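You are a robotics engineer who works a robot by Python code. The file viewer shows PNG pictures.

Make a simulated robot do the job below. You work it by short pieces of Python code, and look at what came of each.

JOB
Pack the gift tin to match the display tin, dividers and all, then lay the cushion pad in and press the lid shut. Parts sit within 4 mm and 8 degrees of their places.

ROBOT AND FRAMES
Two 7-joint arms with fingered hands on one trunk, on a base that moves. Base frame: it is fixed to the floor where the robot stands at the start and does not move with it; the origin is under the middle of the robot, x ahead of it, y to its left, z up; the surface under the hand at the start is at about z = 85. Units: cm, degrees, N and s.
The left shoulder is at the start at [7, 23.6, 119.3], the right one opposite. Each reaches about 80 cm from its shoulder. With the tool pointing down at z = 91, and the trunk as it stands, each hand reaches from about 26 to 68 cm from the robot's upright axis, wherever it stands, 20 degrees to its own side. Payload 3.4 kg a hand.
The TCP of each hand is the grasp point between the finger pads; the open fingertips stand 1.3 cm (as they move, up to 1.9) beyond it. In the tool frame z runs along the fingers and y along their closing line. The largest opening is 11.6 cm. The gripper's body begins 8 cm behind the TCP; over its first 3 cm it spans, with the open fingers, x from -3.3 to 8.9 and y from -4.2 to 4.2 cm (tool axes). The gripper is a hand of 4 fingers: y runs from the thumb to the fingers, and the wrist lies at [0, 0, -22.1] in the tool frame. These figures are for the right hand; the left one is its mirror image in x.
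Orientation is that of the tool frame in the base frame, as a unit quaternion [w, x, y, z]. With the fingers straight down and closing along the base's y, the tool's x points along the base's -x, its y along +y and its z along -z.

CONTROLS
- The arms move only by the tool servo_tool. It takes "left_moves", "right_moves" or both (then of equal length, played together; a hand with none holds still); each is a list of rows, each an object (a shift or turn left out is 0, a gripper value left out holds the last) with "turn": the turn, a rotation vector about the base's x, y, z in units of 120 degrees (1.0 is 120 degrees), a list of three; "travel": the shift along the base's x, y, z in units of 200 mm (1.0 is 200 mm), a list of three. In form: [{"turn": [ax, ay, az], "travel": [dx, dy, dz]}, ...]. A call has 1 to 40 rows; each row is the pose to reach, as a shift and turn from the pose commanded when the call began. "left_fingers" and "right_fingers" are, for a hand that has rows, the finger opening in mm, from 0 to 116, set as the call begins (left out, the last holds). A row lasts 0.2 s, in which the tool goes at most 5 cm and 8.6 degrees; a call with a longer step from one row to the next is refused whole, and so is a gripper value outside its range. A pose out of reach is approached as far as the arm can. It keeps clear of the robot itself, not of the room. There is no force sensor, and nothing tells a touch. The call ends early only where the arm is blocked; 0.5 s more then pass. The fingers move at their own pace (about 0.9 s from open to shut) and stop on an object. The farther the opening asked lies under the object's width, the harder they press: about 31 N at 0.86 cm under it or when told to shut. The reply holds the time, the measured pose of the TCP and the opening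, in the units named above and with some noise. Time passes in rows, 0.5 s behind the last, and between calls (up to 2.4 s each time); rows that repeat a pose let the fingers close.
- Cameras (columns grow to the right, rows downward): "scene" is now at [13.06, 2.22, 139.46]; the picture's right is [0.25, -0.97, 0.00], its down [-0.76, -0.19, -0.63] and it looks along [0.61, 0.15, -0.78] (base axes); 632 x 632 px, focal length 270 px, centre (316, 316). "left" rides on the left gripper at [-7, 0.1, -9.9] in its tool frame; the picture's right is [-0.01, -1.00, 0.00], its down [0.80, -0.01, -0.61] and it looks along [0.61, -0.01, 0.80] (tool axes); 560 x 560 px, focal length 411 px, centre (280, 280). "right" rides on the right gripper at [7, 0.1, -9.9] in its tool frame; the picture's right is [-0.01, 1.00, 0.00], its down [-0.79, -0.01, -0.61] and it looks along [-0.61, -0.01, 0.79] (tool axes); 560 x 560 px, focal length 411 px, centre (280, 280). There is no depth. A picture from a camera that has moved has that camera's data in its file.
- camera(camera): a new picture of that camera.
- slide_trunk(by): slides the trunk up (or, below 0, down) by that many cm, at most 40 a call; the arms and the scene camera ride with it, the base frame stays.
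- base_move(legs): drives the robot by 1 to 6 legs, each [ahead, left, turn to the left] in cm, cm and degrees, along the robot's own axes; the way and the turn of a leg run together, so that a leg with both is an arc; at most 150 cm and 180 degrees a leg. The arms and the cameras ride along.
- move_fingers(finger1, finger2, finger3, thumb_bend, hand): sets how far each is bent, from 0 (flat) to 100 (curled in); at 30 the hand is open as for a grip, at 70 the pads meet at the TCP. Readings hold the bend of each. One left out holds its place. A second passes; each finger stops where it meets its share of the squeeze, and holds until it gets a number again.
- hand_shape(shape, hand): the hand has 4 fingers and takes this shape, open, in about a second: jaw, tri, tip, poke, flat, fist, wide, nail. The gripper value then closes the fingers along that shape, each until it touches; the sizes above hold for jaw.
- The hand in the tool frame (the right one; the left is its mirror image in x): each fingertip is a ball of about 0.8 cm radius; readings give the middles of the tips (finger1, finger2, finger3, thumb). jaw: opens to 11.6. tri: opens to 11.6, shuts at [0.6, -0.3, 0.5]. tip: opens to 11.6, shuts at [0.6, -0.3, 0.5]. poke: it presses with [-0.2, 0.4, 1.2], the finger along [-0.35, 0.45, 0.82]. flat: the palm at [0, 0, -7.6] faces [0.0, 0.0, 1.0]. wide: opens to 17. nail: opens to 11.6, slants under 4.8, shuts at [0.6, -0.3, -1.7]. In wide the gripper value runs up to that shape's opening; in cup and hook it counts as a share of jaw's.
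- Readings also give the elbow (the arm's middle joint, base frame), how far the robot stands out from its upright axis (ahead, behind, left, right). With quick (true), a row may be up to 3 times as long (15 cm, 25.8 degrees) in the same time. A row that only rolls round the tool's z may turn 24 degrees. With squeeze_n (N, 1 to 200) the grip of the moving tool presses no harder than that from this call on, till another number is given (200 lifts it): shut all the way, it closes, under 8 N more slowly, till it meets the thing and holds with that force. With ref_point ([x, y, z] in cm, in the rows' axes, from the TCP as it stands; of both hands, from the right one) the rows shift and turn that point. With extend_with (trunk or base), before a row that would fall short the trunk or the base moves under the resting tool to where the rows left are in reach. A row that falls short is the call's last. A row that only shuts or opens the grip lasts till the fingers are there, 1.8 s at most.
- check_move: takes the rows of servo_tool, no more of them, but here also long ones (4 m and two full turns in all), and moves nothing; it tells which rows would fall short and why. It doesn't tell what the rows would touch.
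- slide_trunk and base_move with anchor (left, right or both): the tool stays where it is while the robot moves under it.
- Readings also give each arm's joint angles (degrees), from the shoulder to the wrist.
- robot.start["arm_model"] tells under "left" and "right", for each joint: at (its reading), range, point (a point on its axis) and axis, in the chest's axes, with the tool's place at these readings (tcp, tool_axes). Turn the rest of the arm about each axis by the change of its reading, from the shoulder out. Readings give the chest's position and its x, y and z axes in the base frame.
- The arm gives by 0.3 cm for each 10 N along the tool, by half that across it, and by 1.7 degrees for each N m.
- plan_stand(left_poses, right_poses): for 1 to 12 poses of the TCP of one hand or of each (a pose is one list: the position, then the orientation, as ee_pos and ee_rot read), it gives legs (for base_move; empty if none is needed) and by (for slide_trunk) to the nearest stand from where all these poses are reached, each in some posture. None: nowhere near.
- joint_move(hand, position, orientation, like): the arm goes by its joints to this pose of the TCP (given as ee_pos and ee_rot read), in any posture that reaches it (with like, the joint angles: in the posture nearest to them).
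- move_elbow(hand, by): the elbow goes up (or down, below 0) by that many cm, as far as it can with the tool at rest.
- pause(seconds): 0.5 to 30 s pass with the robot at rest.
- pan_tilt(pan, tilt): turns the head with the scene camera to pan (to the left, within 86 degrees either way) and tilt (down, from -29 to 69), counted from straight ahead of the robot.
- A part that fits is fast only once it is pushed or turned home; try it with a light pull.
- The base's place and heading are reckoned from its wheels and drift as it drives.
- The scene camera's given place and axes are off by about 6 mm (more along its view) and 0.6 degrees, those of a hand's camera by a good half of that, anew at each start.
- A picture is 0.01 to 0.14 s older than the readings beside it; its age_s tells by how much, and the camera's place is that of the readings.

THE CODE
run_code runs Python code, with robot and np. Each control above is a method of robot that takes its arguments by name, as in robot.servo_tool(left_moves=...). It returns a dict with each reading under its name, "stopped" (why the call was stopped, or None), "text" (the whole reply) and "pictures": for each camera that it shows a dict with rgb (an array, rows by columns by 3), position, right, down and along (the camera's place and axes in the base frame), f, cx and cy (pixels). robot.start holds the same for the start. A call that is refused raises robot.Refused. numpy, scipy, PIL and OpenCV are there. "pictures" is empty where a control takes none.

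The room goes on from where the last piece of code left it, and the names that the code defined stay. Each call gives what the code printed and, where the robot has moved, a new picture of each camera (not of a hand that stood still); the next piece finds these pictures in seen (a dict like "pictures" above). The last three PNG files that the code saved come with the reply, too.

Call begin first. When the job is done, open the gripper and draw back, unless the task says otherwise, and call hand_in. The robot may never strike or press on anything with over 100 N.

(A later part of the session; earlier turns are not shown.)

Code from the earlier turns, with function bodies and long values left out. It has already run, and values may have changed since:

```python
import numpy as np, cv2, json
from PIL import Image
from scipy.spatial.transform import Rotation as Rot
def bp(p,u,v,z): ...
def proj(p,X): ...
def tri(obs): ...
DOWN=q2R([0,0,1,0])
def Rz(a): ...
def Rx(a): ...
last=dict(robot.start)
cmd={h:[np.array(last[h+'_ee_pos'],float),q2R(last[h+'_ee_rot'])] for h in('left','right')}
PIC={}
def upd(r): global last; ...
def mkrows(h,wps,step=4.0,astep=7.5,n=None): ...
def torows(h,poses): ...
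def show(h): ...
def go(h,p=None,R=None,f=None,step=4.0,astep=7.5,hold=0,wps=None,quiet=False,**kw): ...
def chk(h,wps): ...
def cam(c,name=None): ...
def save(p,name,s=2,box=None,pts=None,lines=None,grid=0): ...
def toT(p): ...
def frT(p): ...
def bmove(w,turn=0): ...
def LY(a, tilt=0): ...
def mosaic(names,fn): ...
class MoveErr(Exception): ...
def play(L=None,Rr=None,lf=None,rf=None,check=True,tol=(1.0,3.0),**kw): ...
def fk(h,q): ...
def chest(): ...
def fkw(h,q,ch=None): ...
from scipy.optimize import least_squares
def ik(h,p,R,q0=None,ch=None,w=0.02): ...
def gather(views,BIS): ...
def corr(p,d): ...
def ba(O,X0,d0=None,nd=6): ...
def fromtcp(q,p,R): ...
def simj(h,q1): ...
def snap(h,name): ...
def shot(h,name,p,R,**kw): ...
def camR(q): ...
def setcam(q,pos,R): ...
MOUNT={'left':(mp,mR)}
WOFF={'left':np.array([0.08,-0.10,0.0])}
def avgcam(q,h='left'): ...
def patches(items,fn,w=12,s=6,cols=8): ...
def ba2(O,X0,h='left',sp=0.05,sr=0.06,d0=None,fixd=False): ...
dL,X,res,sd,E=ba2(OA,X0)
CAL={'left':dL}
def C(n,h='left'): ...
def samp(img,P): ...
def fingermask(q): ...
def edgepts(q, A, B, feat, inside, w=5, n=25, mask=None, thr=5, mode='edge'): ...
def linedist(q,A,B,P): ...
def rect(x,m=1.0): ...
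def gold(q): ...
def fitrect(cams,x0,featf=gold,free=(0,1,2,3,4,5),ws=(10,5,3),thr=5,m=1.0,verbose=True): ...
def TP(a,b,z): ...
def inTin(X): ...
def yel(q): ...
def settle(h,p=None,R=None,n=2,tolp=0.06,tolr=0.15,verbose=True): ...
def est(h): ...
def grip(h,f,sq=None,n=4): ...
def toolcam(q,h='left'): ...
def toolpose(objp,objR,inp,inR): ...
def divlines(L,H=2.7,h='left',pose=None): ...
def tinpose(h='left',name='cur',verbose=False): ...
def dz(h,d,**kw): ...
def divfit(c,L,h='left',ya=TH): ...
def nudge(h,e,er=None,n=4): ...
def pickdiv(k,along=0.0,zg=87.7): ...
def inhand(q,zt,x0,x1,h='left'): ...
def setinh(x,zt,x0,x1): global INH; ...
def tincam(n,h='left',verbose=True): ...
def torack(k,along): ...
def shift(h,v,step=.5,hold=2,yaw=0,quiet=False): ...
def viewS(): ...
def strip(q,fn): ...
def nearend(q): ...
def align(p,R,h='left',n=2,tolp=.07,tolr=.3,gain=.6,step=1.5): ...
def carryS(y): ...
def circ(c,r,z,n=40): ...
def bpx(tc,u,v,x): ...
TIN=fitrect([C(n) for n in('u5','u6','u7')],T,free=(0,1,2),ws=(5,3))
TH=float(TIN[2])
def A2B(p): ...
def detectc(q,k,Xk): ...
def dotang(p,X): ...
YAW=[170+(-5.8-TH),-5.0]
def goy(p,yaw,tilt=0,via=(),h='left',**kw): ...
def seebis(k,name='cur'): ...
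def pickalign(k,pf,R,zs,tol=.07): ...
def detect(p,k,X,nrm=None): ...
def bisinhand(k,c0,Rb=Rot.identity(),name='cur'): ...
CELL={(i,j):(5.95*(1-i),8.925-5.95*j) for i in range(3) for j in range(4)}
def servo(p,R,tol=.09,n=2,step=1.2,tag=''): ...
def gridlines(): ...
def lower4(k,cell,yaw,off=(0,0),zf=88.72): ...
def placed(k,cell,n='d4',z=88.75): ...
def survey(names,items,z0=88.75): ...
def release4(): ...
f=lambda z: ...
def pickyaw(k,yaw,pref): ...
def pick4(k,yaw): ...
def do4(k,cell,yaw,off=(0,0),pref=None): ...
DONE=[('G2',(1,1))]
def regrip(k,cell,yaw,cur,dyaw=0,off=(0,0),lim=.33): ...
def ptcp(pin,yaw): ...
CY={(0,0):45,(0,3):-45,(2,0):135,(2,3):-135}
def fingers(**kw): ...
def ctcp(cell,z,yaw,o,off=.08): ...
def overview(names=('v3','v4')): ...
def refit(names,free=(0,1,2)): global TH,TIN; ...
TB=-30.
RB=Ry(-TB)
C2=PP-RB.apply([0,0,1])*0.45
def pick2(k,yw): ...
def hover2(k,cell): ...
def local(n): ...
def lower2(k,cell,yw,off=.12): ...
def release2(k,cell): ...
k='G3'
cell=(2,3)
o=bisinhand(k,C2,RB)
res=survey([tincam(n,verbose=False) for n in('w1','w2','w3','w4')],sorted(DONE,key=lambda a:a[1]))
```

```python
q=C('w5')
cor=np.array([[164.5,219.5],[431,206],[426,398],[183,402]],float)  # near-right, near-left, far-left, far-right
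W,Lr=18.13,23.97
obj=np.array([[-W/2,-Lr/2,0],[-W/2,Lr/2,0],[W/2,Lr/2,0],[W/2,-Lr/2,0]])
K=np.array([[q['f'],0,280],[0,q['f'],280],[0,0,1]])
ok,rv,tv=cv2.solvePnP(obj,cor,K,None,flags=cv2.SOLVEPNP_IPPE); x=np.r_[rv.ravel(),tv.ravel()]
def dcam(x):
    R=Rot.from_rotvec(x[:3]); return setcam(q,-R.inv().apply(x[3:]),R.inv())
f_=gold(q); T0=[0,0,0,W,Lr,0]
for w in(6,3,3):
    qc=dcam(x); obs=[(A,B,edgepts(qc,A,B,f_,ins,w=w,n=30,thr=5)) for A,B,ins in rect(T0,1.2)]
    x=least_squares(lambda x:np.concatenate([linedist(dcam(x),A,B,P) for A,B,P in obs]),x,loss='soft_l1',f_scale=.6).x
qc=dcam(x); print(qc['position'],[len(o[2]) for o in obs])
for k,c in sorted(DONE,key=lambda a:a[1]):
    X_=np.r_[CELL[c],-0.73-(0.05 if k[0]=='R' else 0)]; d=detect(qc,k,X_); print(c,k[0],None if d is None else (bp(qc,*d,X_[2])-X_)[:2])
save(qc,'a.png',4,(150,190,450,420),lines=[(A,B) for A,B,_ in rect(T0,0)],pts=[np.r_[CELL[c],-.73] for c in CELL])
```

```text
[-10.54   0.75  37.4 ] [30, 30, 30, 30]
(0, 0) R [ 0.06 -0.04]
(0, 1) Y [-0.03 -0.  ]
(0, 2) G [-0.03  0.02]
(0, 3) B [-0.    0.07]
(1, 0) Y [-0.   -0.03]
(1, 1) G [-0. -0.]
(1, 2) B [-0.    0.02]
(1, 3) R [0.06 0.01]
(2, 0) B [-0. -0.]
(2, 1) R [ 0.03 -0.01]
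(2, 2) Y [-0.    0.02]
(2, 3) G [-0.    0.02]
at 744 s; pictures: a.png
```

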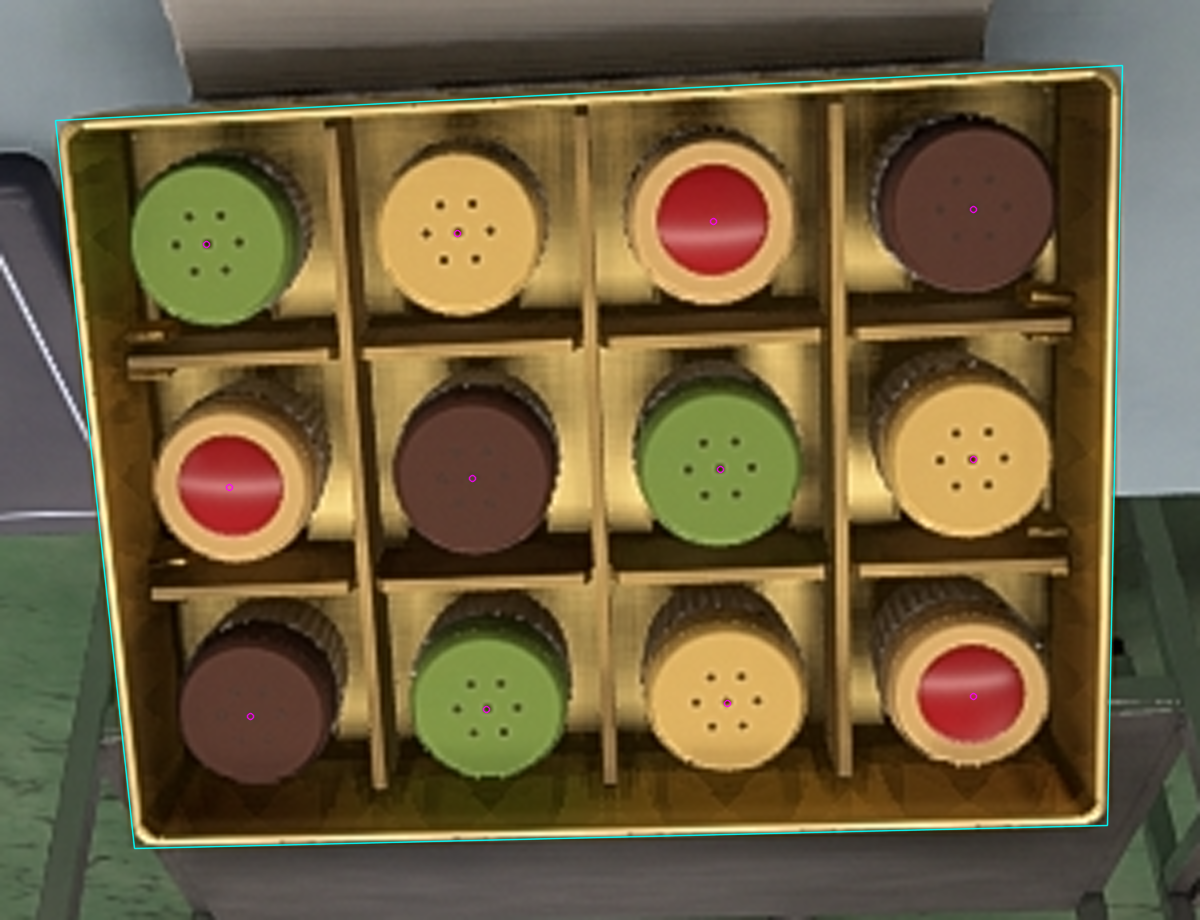

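```python
goy([44,50,108],120,0,quiet=True)
YAWS={'left':YAW,'right':[65-TH,0.]}
def goy(p,yaw,tilt=0,via=(),h='left',**kw):
    Y=YAWS[h]; P=[cmd[h][0]]+[np.array(v,float) for v in via]+[np.array(p,float)]
    seg=np.array([np.linalg.norm(b-a) for a,b in zip(P,P[1:])])+1e-6; cum=np.r_[0,np.cumsum(seg)]/seg.sum()
    y0,t0=Y; n=max(1,int(np.ceil(abs(yaw-y0)/60))); ss=sorted(set(list(cum[1:])+list(np.arange(1,n+1)/n)))
    wps=[(np.array([np.interp(s,cum,[x[i] for x in P]) for i in range(3)]),LY(y0+(yaw-y0)*s,t0+(tilt-t0)*s)) for s in ss]
    r=go(h,wps=wps,**kw); Y[:]=[yaw,tilt]; return r
def rshot(name,p,yaw,tilt=0):
    try:
        goy(p,yaw,tilt,h='right',hold=3,quiet=True); snap('right',name); return True
    except MoveErr as e: print(name,str(e)[:200]); return False
rshot('a1',TP(0,-10,102),90,0)
rshot('a2',TP(0,-2,102),90,18)
rshot('a3',TP(-4,-2,103),0,10)
rshot('a4',TP(-2,-6,97),35,0)
rshot('a5',TP(2,-8,104),100,5)
rshot('a6',TP(-3,-32,104),0,15)
rshot('a7',TP(0,-30,104),-90,15)
rshot('a8',TP(4,-32,104),-170,12)
show('right')
mosaic([n for n in['a1','a2','a3','a4'] if n in PIC],'a.png'); mosaic([n for n in['a5','a6','a7','a8'] if n in PIC],'b.png')
```

```text
right t 769.6 pos [ 48.12 -13.13 104.04] err [ 0.09 -0.01  0.04] [-0.07  0.05  0.11] open 11.59 J [78.1, 69.2, -70.0, 117.2, 83.3, -90.2, 125.3]
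at 770 s; pictures: scene, right, left, a.png, b.png
```

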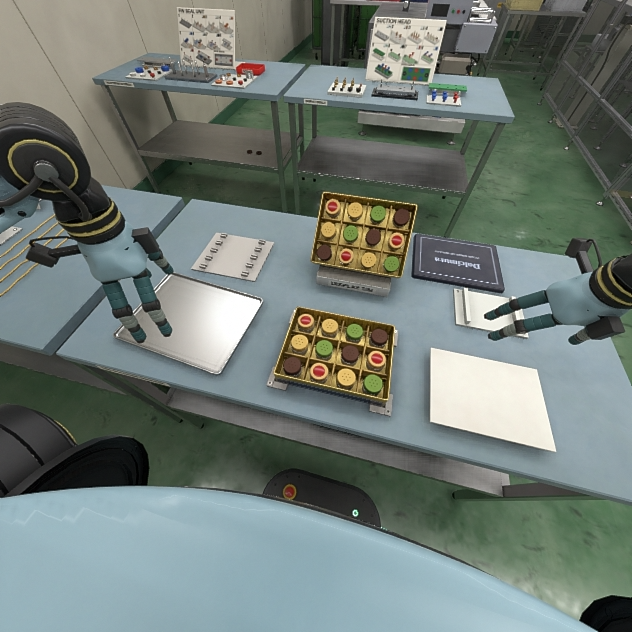

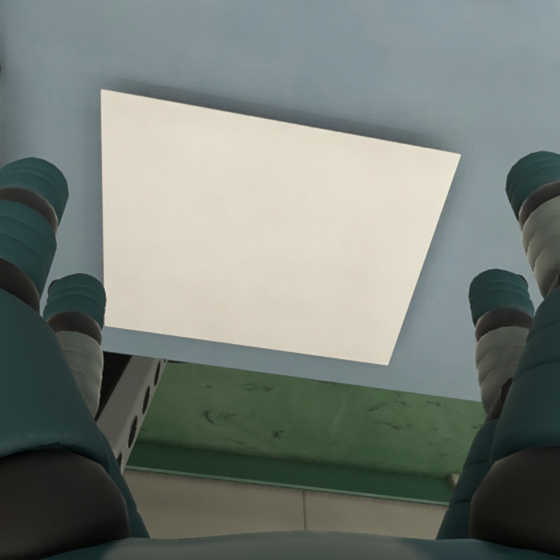

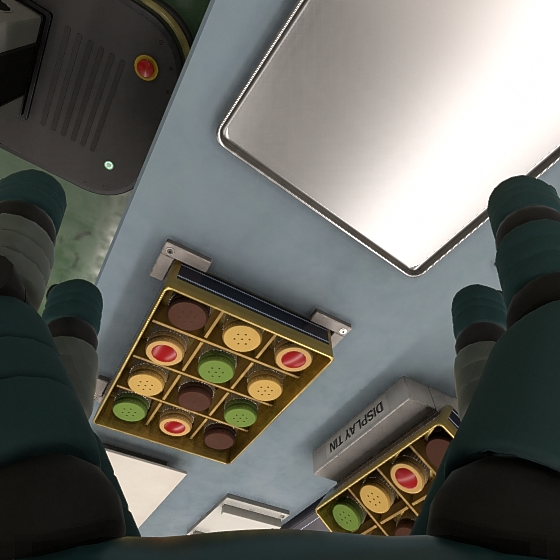

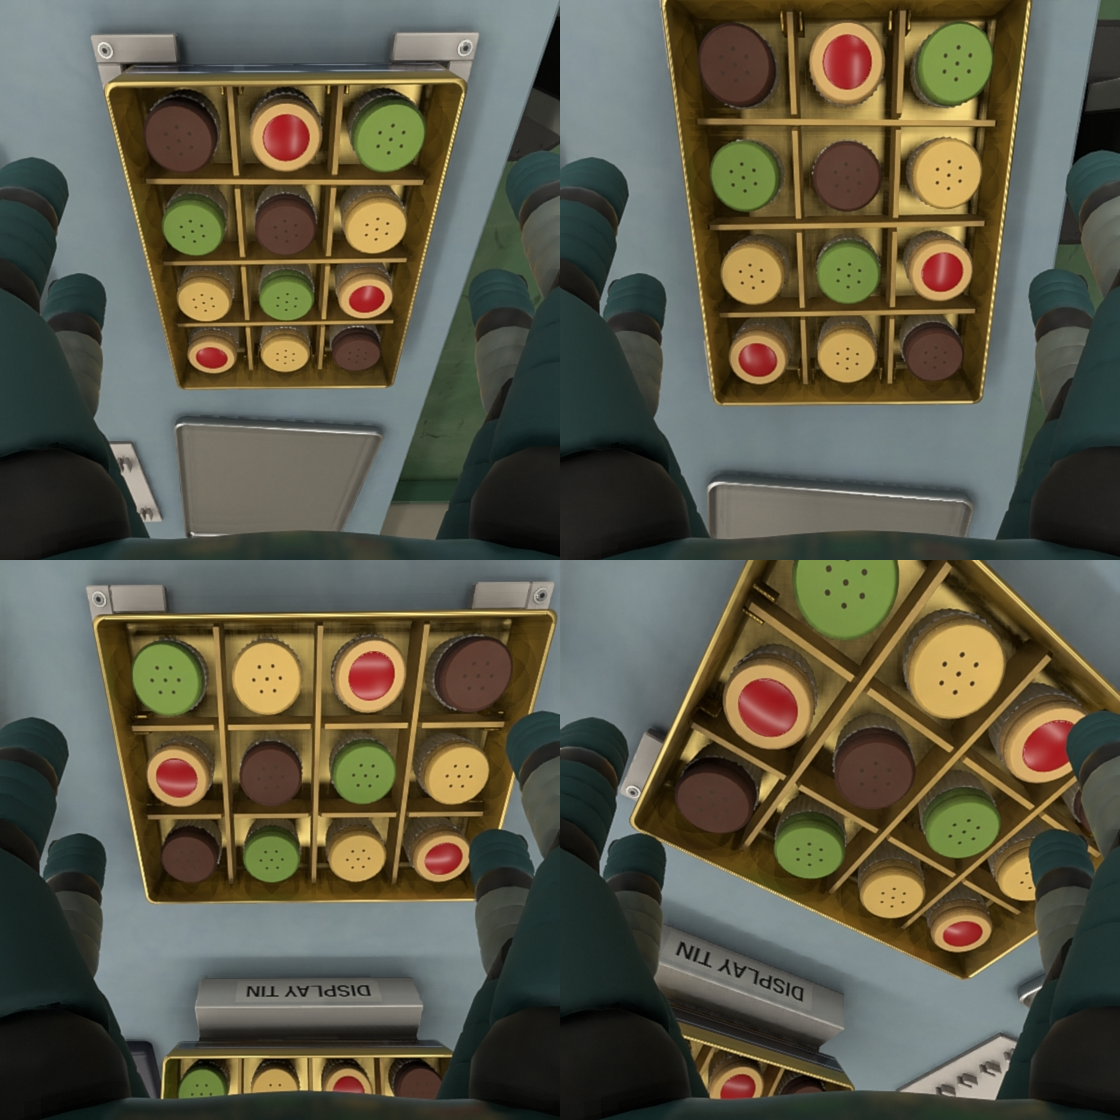

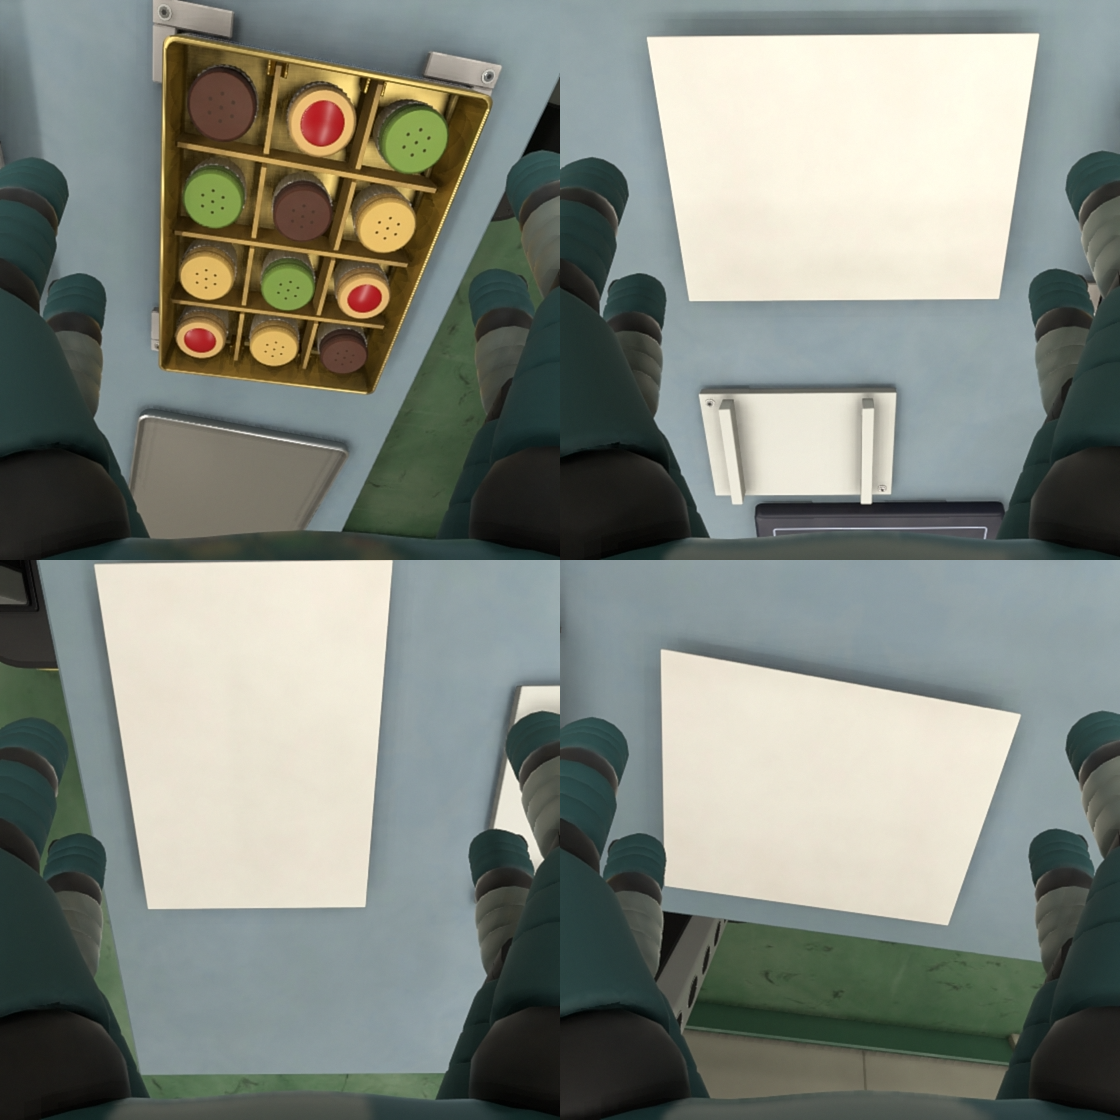

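```python
AS=['a%d'%i for i in range(1,9)]
# mount and world offset of the right camera
A=np.vstack([np.hstack([PIC[n]['tcp'][1].as_matrix(),np.eye(3)]) for n in AS]+[np.hstack([np.zeros((3,3)),np.eye(3)*1.0])]); b=np.concatenate([PIC[n]['position']-PIC[n]['tcp'][0] for n in AS]+[np.zeros(3)])
s=np.linalg.lstsq(A,b,rcond=None)[0]; print(s,(A@s-b).std())
MOUNT['right']=(s[:3],Rot.concatenate([PIC[n]['tcp'][1].inv()*camR(PIC[n]) for n in AS]).mean()); WOFF['right']=s[3:]
CAL['right']=np.zeros(6)
XB={k:TP(CELL[c][0]+res[k][0],CELL[c][1]+res[k][1],res[k][2]) for k,c in DONE}
for it in range(2):
    O=[]
    for n in AS[:5]:
        q=C(n,'right')
        for k in XB:
            d=detect(q,k,XB[k])
            if d is not None: O.append((n,k,d))
    def f(x):
        e=x[9:].reshape(-1,6); r=[]
        for n,k,d in O: r.append((proj(corr(avgcam(PIC[n],'right'),x[:6]+e[AS.index(n)]),XB[k]+x[6:9])-d)/.35)
        return np.r_[np.ravel(r),(e/[.05,.05,.05,.06,.06,.06]).ravel(),x[:6]/.35,x[6:9]/.1]
    s=least_squares(f,np.r_[CAL['right'],np.zeros(3+30)],loss='soft_l1',f_scale=2); CAL['right']=s.x[:6]; print(len(O),s.x[:9],np.median(np.abs(s.fun[:2*len(O)]))*.35)
for i,n in enumerate(AS[:5]): E[n]=s.x[9:].reshape(-1,6)[i]
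def white(q):
    im=q['rgb'].astype(float); return im[...,0]*1.5-im[...,2]*.5
pc=dict(a6=[(88,37),(479,34),(439,299),(129,301)],a8=[(101,90),(461,154),(388,365),(104,326)],a7=[(95,4),(148,349),(366,347),(392,1)])
C6,C7,C8=[C(n,'right') for n in('a6','a7','a8')]
for nm,obs in dict(NR=[(C6,88,37),(C8,388,365),(C7,148,349)],NL=[(C6,479,34),(C7,95,4)],FL=[(C6,439,299),(C8,101,90)],FR=[(C6,129,301),(C8,461,154),(C7,366,347)]).items():
    X_,r=tri(obs); print(nm,X_,inTin(X_),np.abs(r).max())
```

```text
[ 7.    0.15 -9.91  0.01 -0.02 -0.01] 0.0810881052432294
58 [-0.23  0.29  0.65  0.03  0.05  0.19 -0.09  0.03  0.02] 0.096088136727019
58 [-0.23  0.28  0.66  0.02  0.07  0.21 -0.09  0.04  0.02] 0.10744486576761858
NR [ 32.25 -22.28  87.75] [-10.5  -43.08  87.75] 2.1
NL [35.15  0.02 87.57] [-10.43 -20.59  87.57] 0.6
FL [51.6  -2.25 87.84] [  6.17 -20.77  87.84] 0.9
FR [ 48.79 -24.5   87.69] [  6.18 -43.19  87.69] 1.3
at 770 s; pictures: none, as the robot has not moved
```

```python
PAD=fitrect([C(n,'right') for n in('a6','a7','a8')],[41.95,-12.25,TH,16.6,22.45,87.7],featf=white,ws=(6,3),m=.5); print(PAD,inTin([PAD[0],PAD[1],0]))
goy(TP(0,-32,104),-90,0,h='right',hold=1,quiet=True)
upd(robot.hand_shape(shape='wide',hand='right')); grip('right',170,n=6); print(last['right_bend'])
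goy(TP(0,8,99),90,25,hold=3,quiet=True); snap('left','x1')
save(PIC['x1'],'a.png',3,(100,150,460,450),grid=20)
```

```text
[(0, 25, -0.2), (1, 25, -0.9), (2, 25, -1.3), (3, 25, -0.5), (0, 25, 0.8), (1, 25, 0.6), (2, 25, 0.2), (0, 25, -0.6), (2, 25, 0.9), (3, 19, 1.0)]
[ 41.96 -12.26  -7.52  16.74  22.5   87.71] [ -2.13 -31.91   0.  ]
open 16.84 tips [[1.98, 9.18, -1.16], [-1.88, 9.22, -1.22], [-1.92, -9.54, -1.41], [1.95, -9.28, -1.32]] err [ 0.19 -0.27 -0.02] [ 0.17  0.15 -0.06]
[0.0, 0.0, 0.0, 0.0]
at 777 s; pictures: scene, right, left, a.png
```

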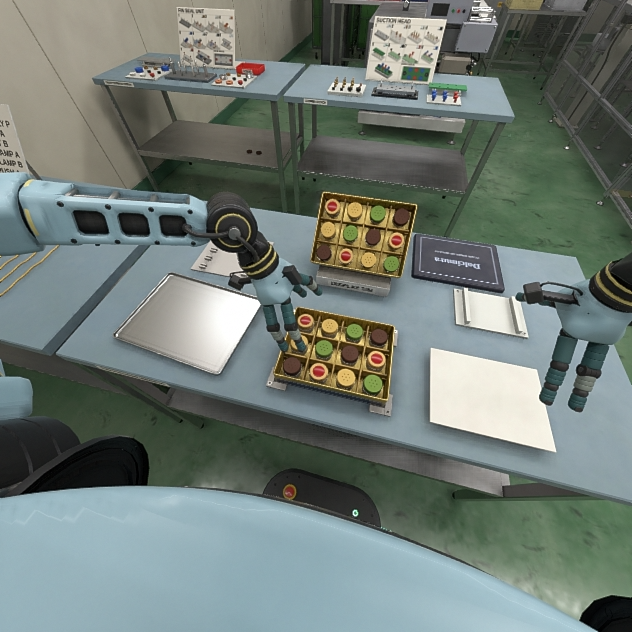

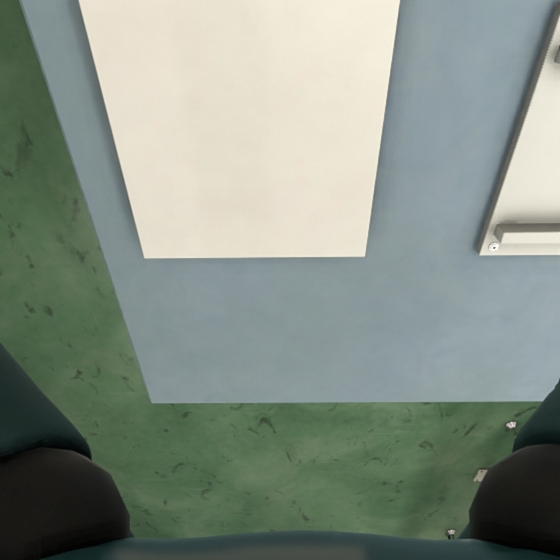

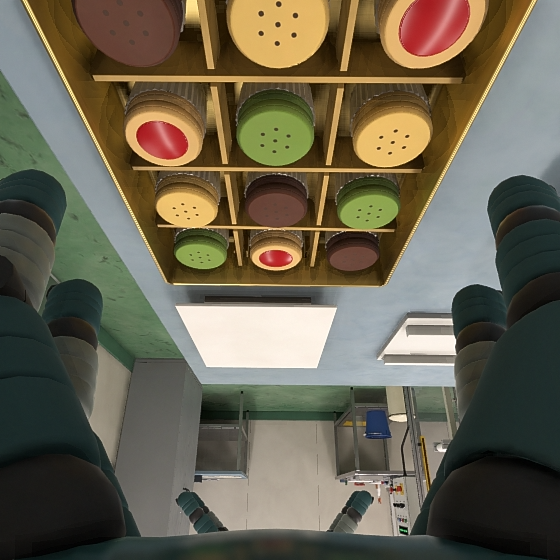

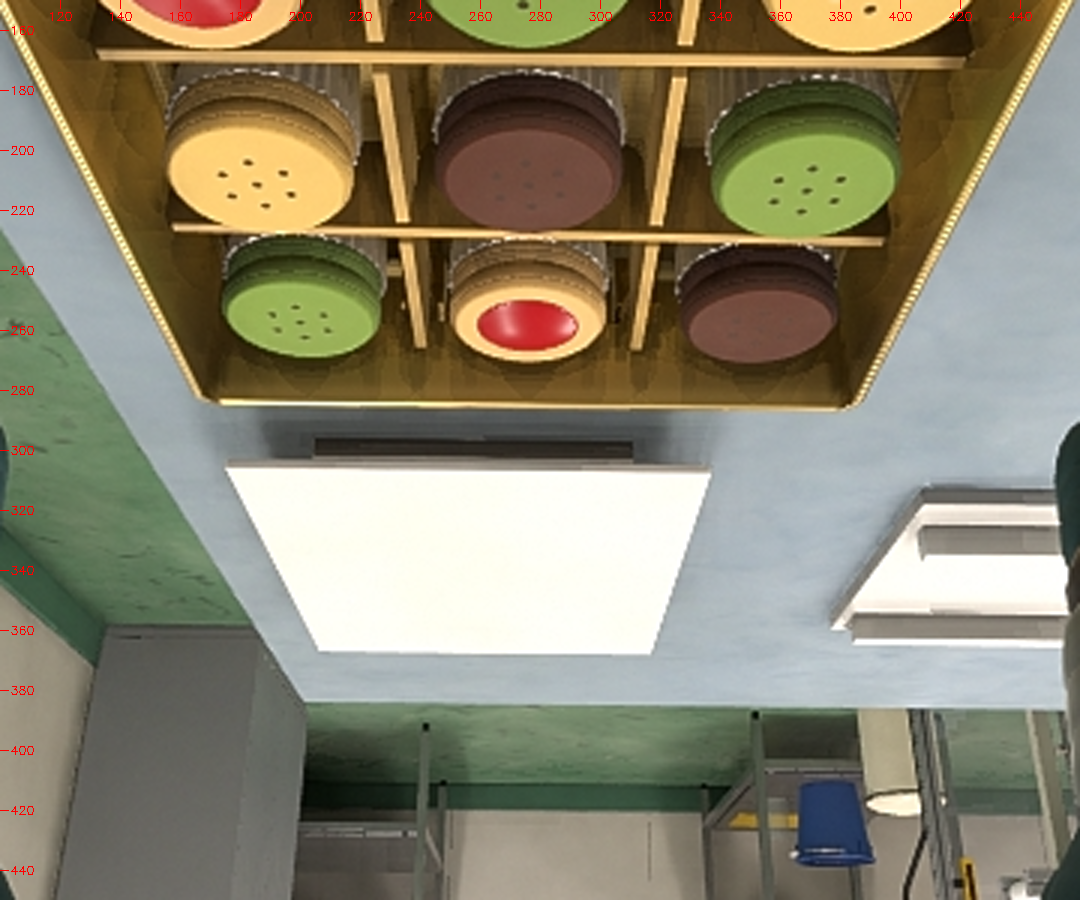

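```python
upd(robot.hand_shape(shape='jaw',hand='right'))
goy(TP(0,2,103),45,0,quiet=True); goy(TP(-2,-18,101),0,0,f=59,quiet=True)
go('right',TP(-2,-44,101),None,quiet=True); goy(TP(-2,-44,101),0,0,h='right',f=59,quiet=True)
LEAN=15; SG={'left':1,'right':-1}
CP={'left':np.array([0,3.75,.45]),'right':np.array([0,-3.75,.45])}
def two(c,yaw,half,gap=(0,0)):
    """tool poses that put the outer fingertip pairs at both short ends of a plate"""
    out={}
    for h,g in zip(('left','right'),gap):
        R=Rz(yaw)*Rx(-SG[h]*LEAN)*DOWN; out[h]=(np.array(c,float)+Rz(yaw).apply([0,SG[h]*(half+g),0])-R.apply(CP[h]),R)
    return out
def go2(T,step=2.,astep=5.,hold=2,lf=None,rf=None,quiet=False,**kw):
    n=max(len(mkrows(h,[T[h]],step,astep)) for h in T)
    rows={h:mkrows(h,[T[h]],n=n) for h in T}
    r=play(L=rows['left']+[rows['left'][-1]]*hold,Rr=rows['right']+[rows['right'][-1]]*hold,lf=lf,rf=rf,**kw)
    if not quiet: show('left'); show('right')
    return r
go2(two([PAD[0],PAD[1],93],PAD[2],PAD[4]/2+.8,(.5,.5)),hold=4)
snap('left','x2'); snap('right','x3'); print(last['left_fingertips'],last['right_fingertips'],last['left_elbow'],last['right_elbow'])
for n,h in(('x1','left'),('x2','left'),('x3','right')): print(n,(fitrect([C(n,h)],PAD,free=(0,1,2),featf=white,ws=(8,3),m=.5)-PAD)[:3])
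P2=fitrect([C(n,'right') for n in('a6','a7','a8','x3')]+[C('x1'),C('x2')],PAD,featf=white,ws=(6,3),m=.5); print(P2)
```

```text
left t 789.1 pos [43.04 -3.36 94.37] err [-0.1  -0.07 -0.04] [ 0.13 -0.07  0.01] open 5.85 J [95.2, -9.3, -107.1, 76.9, -79.3, 58.9, -5.5]
right t 789.1 pos [ 40.91 -21.24  94.32] err [ 0.14 -0.01 -0.09] [-0.03 -0.06  0.11] open 5.88 J [58.4, 86.3, -68.6, 109.0, 98.9, -75.7, -71.2]
[[-1.87, 3.67, 0.44], [1.89, 3.75, 0.47], [1.93, -3.68, 0.46], [-1.86, -3.87, 0.55]] [[1.86, 3.76, 0.57], [-1.9, 3.8, 0.5], [-1.9, -3.72, 0.51], [1.87, -3.83, 0.43]] [41.89, 32.06, 123.98] [10.05, -31.37, 120.86]
[(0, 25, 0.5), (1, 25, -0.5), (2, 25, -0.0)]
x1 [0.03 0.5  0.07]
[(0, 11, -0.0)]
x2 [ -2.5  -20.4    0.06]
[(1, 11, -0.0)]
x3 [ 1.58 13.48  0.06]
[(0, 25, 0.0), (1, 25, -0.2), (2, 25, -1.7), (3, 25, -0.6), (0, 25, 0.4), (1, 25, 0.8), (2, 25, 0.3), (0, 25, -1.5), (2, 25, 0.7), (3, 20, 1.0), (1, 14, -0.6), (0, 25, -0.2), (1, 25, -0.4), (2, 25, 0.1), (0, 13, 0.4)]
[ 41.95 -12.27  -7.53  16.81  22.68  87.53]
at 789 s; pictures: scene, right, left
```

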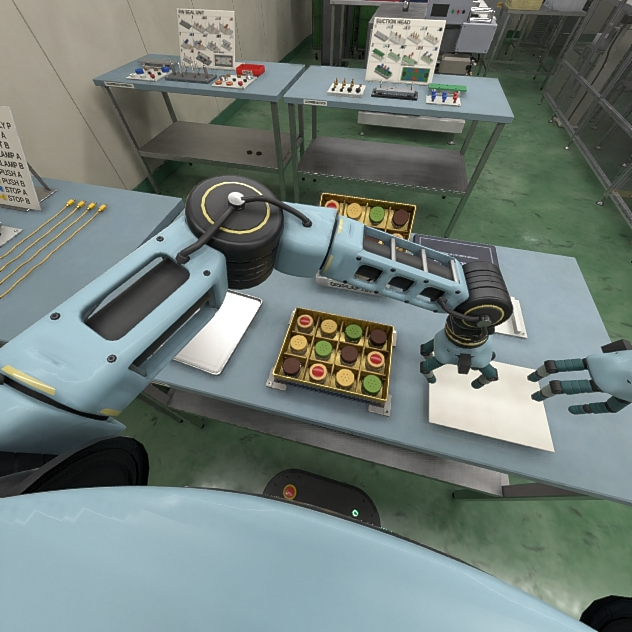

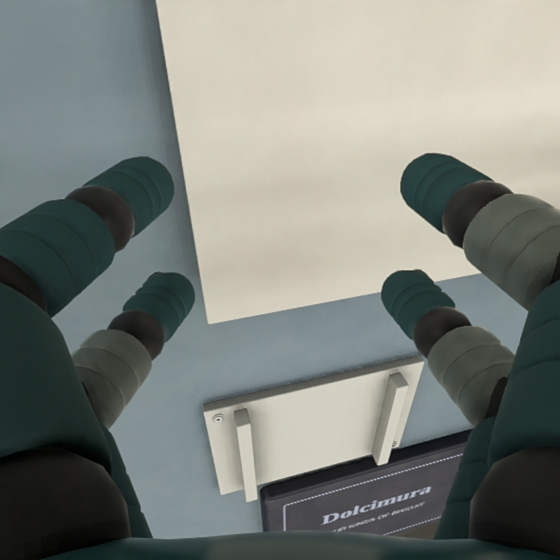

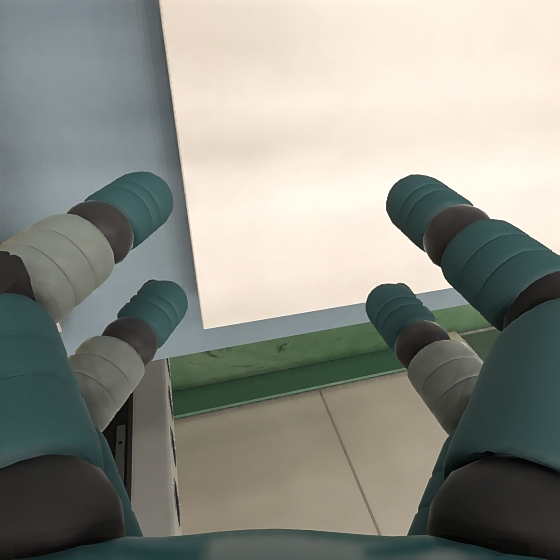

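```python
import inspect
ql=snap('left','pl0'); qr=snap('right','pr0'); qs=cam('scene')
mosaic(['pl0','pr0'],'a.png'); save(qs,'b.png',2)
for h in ('left','right'):
    print(h,last[h+'_ee_pos'],last[h+'_opening'],last[h+'_bend'],last[h+'_fingertips'],last[h+'_joint angles'],last[h+'_elbow'])
print(last['trunk travel left (down, up)'],last['chest position'],last['robot x, y, heading'])
print(TIN,PAD,P2,CP,SG,LEAN)
```

```text
left [43.04, -3.36, 94.37] 5.85 [50.0, 50.0, 50.0, 50.0] [[-1.87, 3.67, 0.44], [1.89, 3.75, 0.47], [1.93, -3.68, 0.46], [-1.86, -3.87, 0.55]] [95.2, -9.3, -107.1, 76.9, -79.3, 58.9, -5.5] [41.89, 32.06, 123.98]
right [40.91, -21.24, 94.32] 5.88 [50.0, 50.0, 50.0, 50.0] [[1.86, 3.76, 0.57], [-1.9, 3.8, 0.5], [-1.9, -3.72, 0.51], [1.87, -3.83, 0.43]] [58.4, 86.3, -68.6, 109.0, 98.9, -75.7, -71.2] [10.05, -31.37, 120.86]
[-72.7, 21.3] [6.64, 20.23, 122.22] [6.33, 20.88, -8.7]
[48.09 19.13 -7.23 18.13 23.97 89.54] [ 41.96 -12.26  -7.52  16.74  22.5   87.71] [ 41.95 -12.27  -7.53  16.81  22.68  87.53] {'left': array([0.  , 3.75, 0.45]), 'right': array([ 0.  , -3.75,  0.45])} {'left': 1, 'right': -1} 15
at 789 s; pictures: a.png, b.png
```

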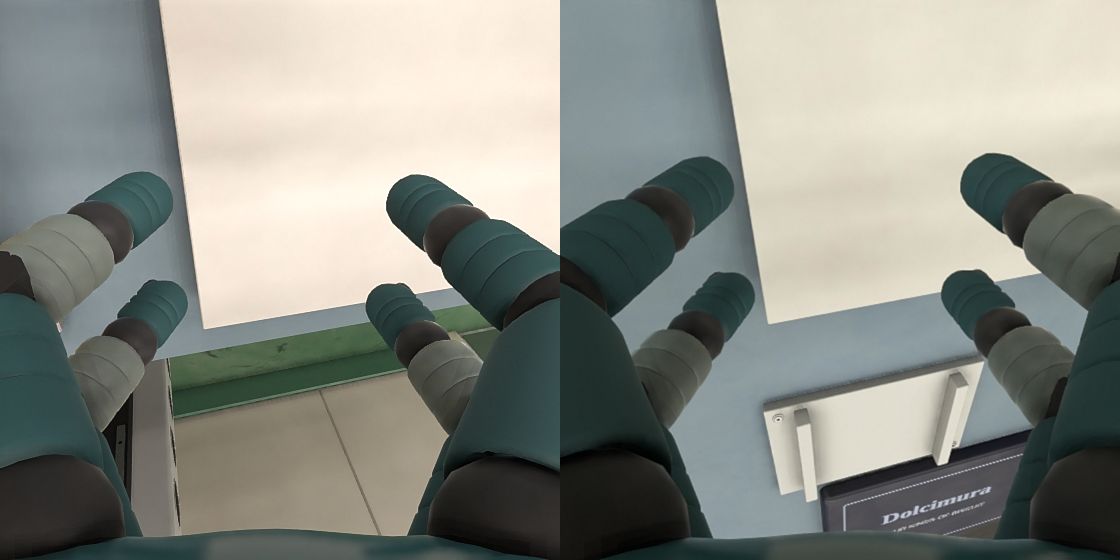

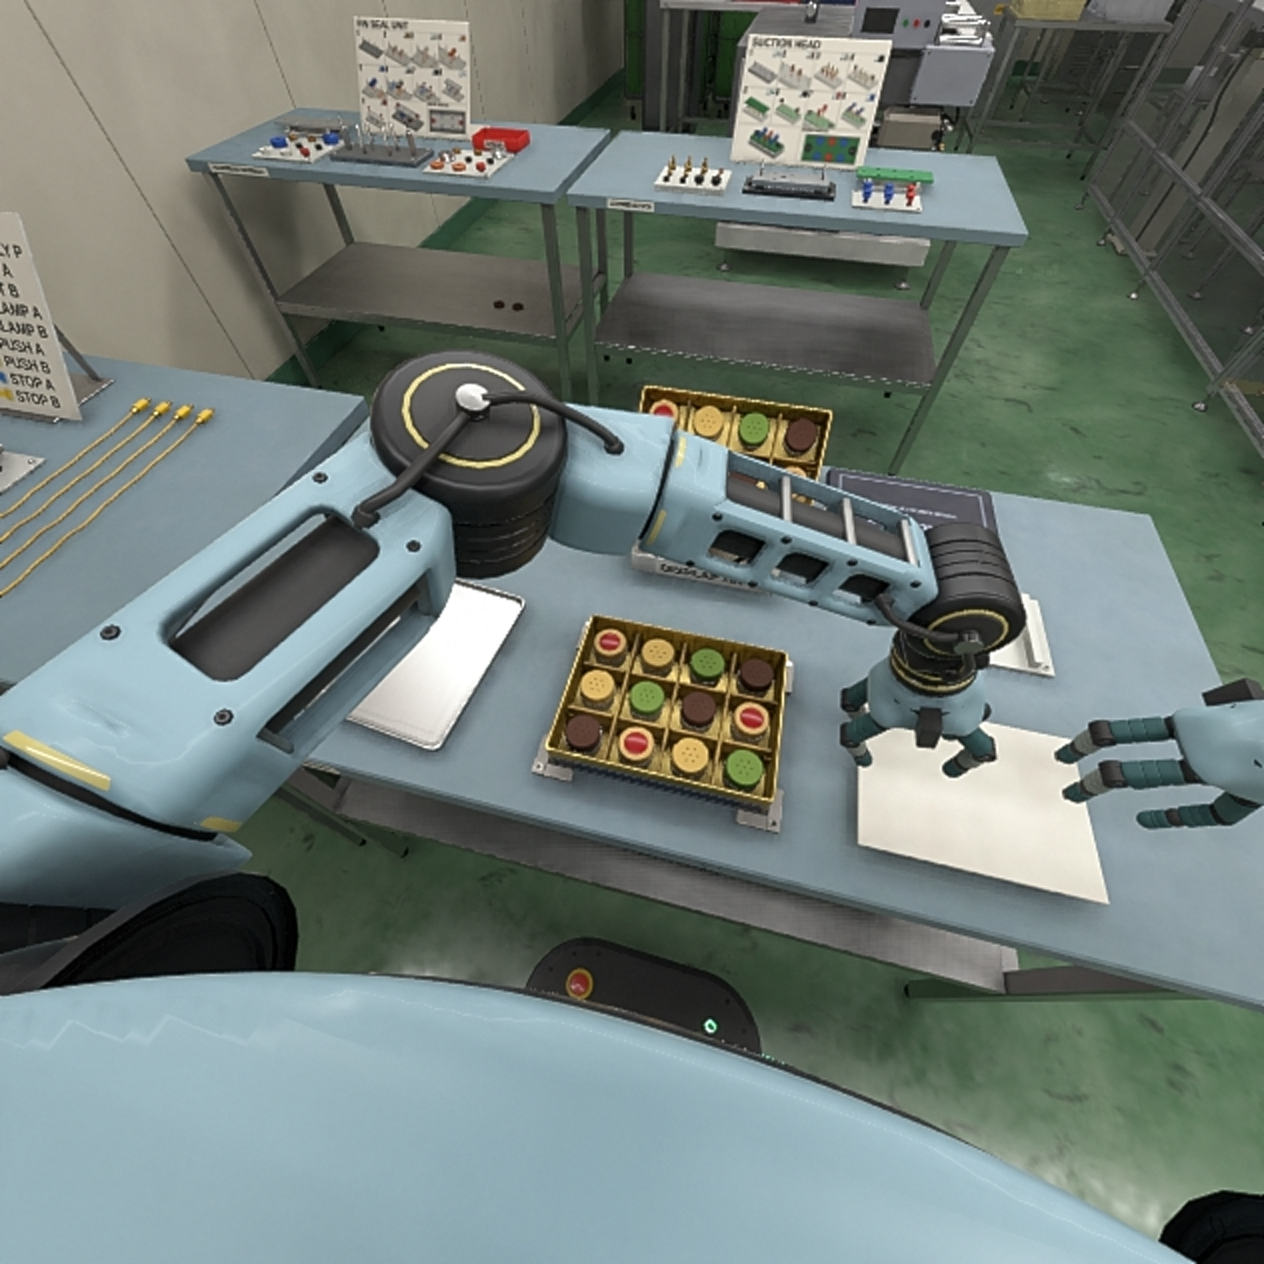

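```python
PC=np.array([41.955,-12.265]); PY=-7.52; PH=22.6/2+.8
def chk2(Ts,step=6.,astep=10.):
    rows={h:[] for h in ('left','right')}
    sv={h:[cmd[h][0].copy(),cmd[h][1]] for h in cmd}
    try:
        for T in Ts:
            n=max(len(mkrows(h,[T[h]],step,astep)) for h in T)
            for h in T:
                rr=mkrows(h,[T[h]],n=n); rows[h]+=rr; cmd[h]=[rr[-1][0].copy(),rr[-1][1]]
    finally:
        for h in sv: cmd[h]=sv[h]
    c=robot.check_move(left_moves=torows('left',rows['left']),right_moves=torows('right',rows['right']))
    print(len(rows['left']),c['text']); return c
chk2([two([*PC,87.4],PY,PH),two([*PC,93],PY,PH),two([TIN[0],TIN[1],93],TIN[2],PH),two([TIN[0],TIN[1],90.5],TIN[2],PH)])
go2(two([*PC,89.0],PY,PH,(.5,.5)),step=1.5,hold=3)
snap('left','pl1'); snap('right','pr1'); mosaic(['pl1','pr1'],'a.png')
```

```text
9 every row is in reach
left fingertips at the last pose, as now bent (base frame): [[51.4, 30.8, 90.5], [47.6, 31.3, 90.4], [46.7, 24.2, 92.3], [50.5, 23.6, 92.3]]
right fingertips at the last pose, as now bent (base frame): [[45.7, 14.5, 92.4], [49.4, 14.0, 92.4], [48.5, 6.8, 90.5], [44.8, 7.2, 90.4]]
left t 790.3 pos [43.02 -3.47 90.27] err [-0.13 -0.22 -0.14] [ 0.13 -0.07  0.01] open 5.85 J [90.8, -10.9, -110.4, 73.9, -81.7, 55.6, -6.2]
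right t 790.3 pos [ 40.97 -21.42  90.41] err [ 0.21 -0.14  0.  ] [-0.03 -0.06  0.11] open 5.88 J [54.7, 84.3, -70.8, 106.4, 96.7, -70.5, -72.9]
at 790 s; pictures: scene, right, left, a.png
```

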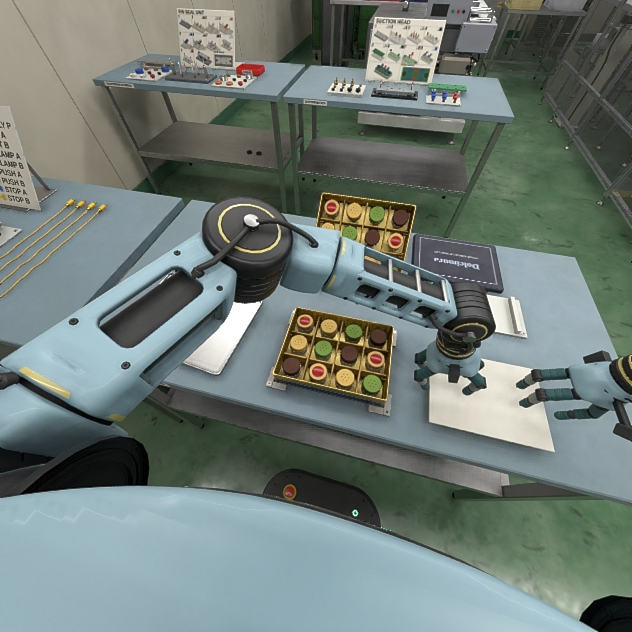

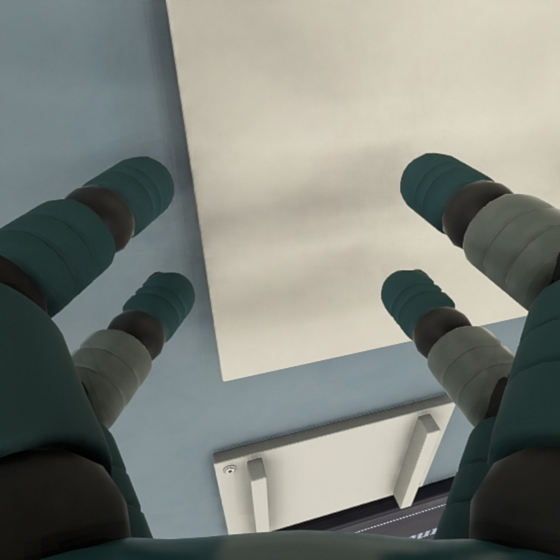

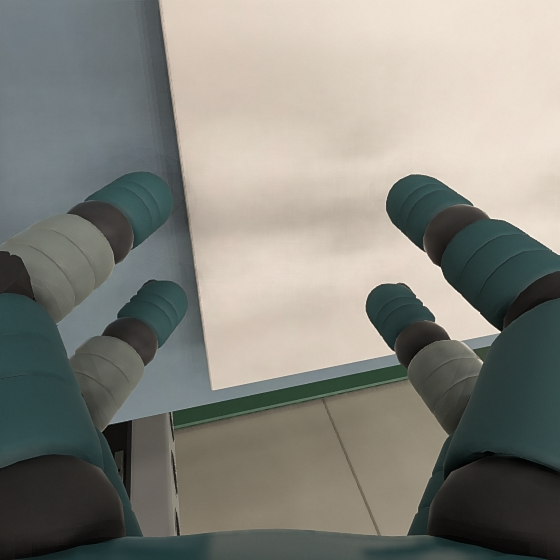

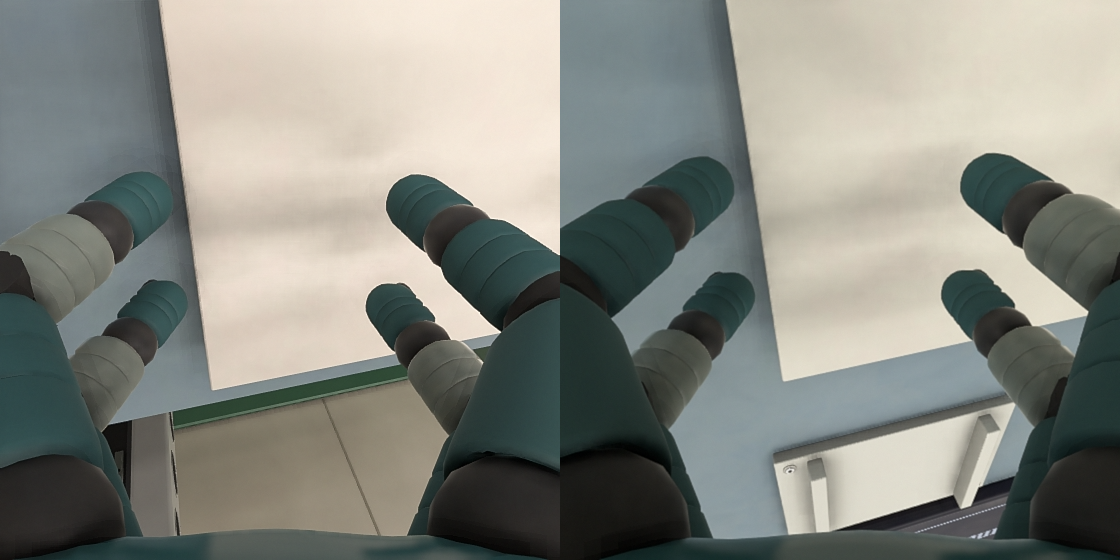

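```python
go2(two([*PC,87.3],PY,PH,(.5,.5)),step=1.0,hold=4)
snap('left','pl2'); snap('right','pr2'); mosaic(['pl2','pr2'],'a.png')
def balls(h):
    p,R=est(h); return np.array([p+R.apply(t) for t in last[h+'_fingertips']])
for h in ('left','right'):
    B=balls(h); print(h,np.round([Rz(-PY).apply(b-np.array([*PC,0])) for b in B],2).tolist())
qs=cam('scene'); save(qs,'b.png',5,box=(390,320,632,470))
```

```text
left t 791.9 pos [43.01 -3.33 88.49] err [-0.14 -0.08 -0.22] [ 0.12 -0.19  0.02] open 5.85 J [88.9, -11.4, -111.9, 72.8, -82.8, 54.0, -6.4]
right t 791.9 pos [ 40.78 -21.49  88.71] err [ 0.02 -0.21  0.  ] [-0.03 -0.06  0.11] open 5.88 J [53.0, 83.3, -71.8, 105.3, 95.7, -68.1, -73.4]
left [[1.85, 12.46, 87.13], [-1.91, 12.53, 87.07], [-1.95, 5.35, 88.99], [1.84, 5.15, 88.96]]
right [[-1.87, -5.5, 89.1], [1.89, -5.47, 89.19], [1.91, -12.73, 87.24], [-1.86, -12.87, 87.28]]
at 792 s; pictures: scene, right, left, a.png, b.png
```

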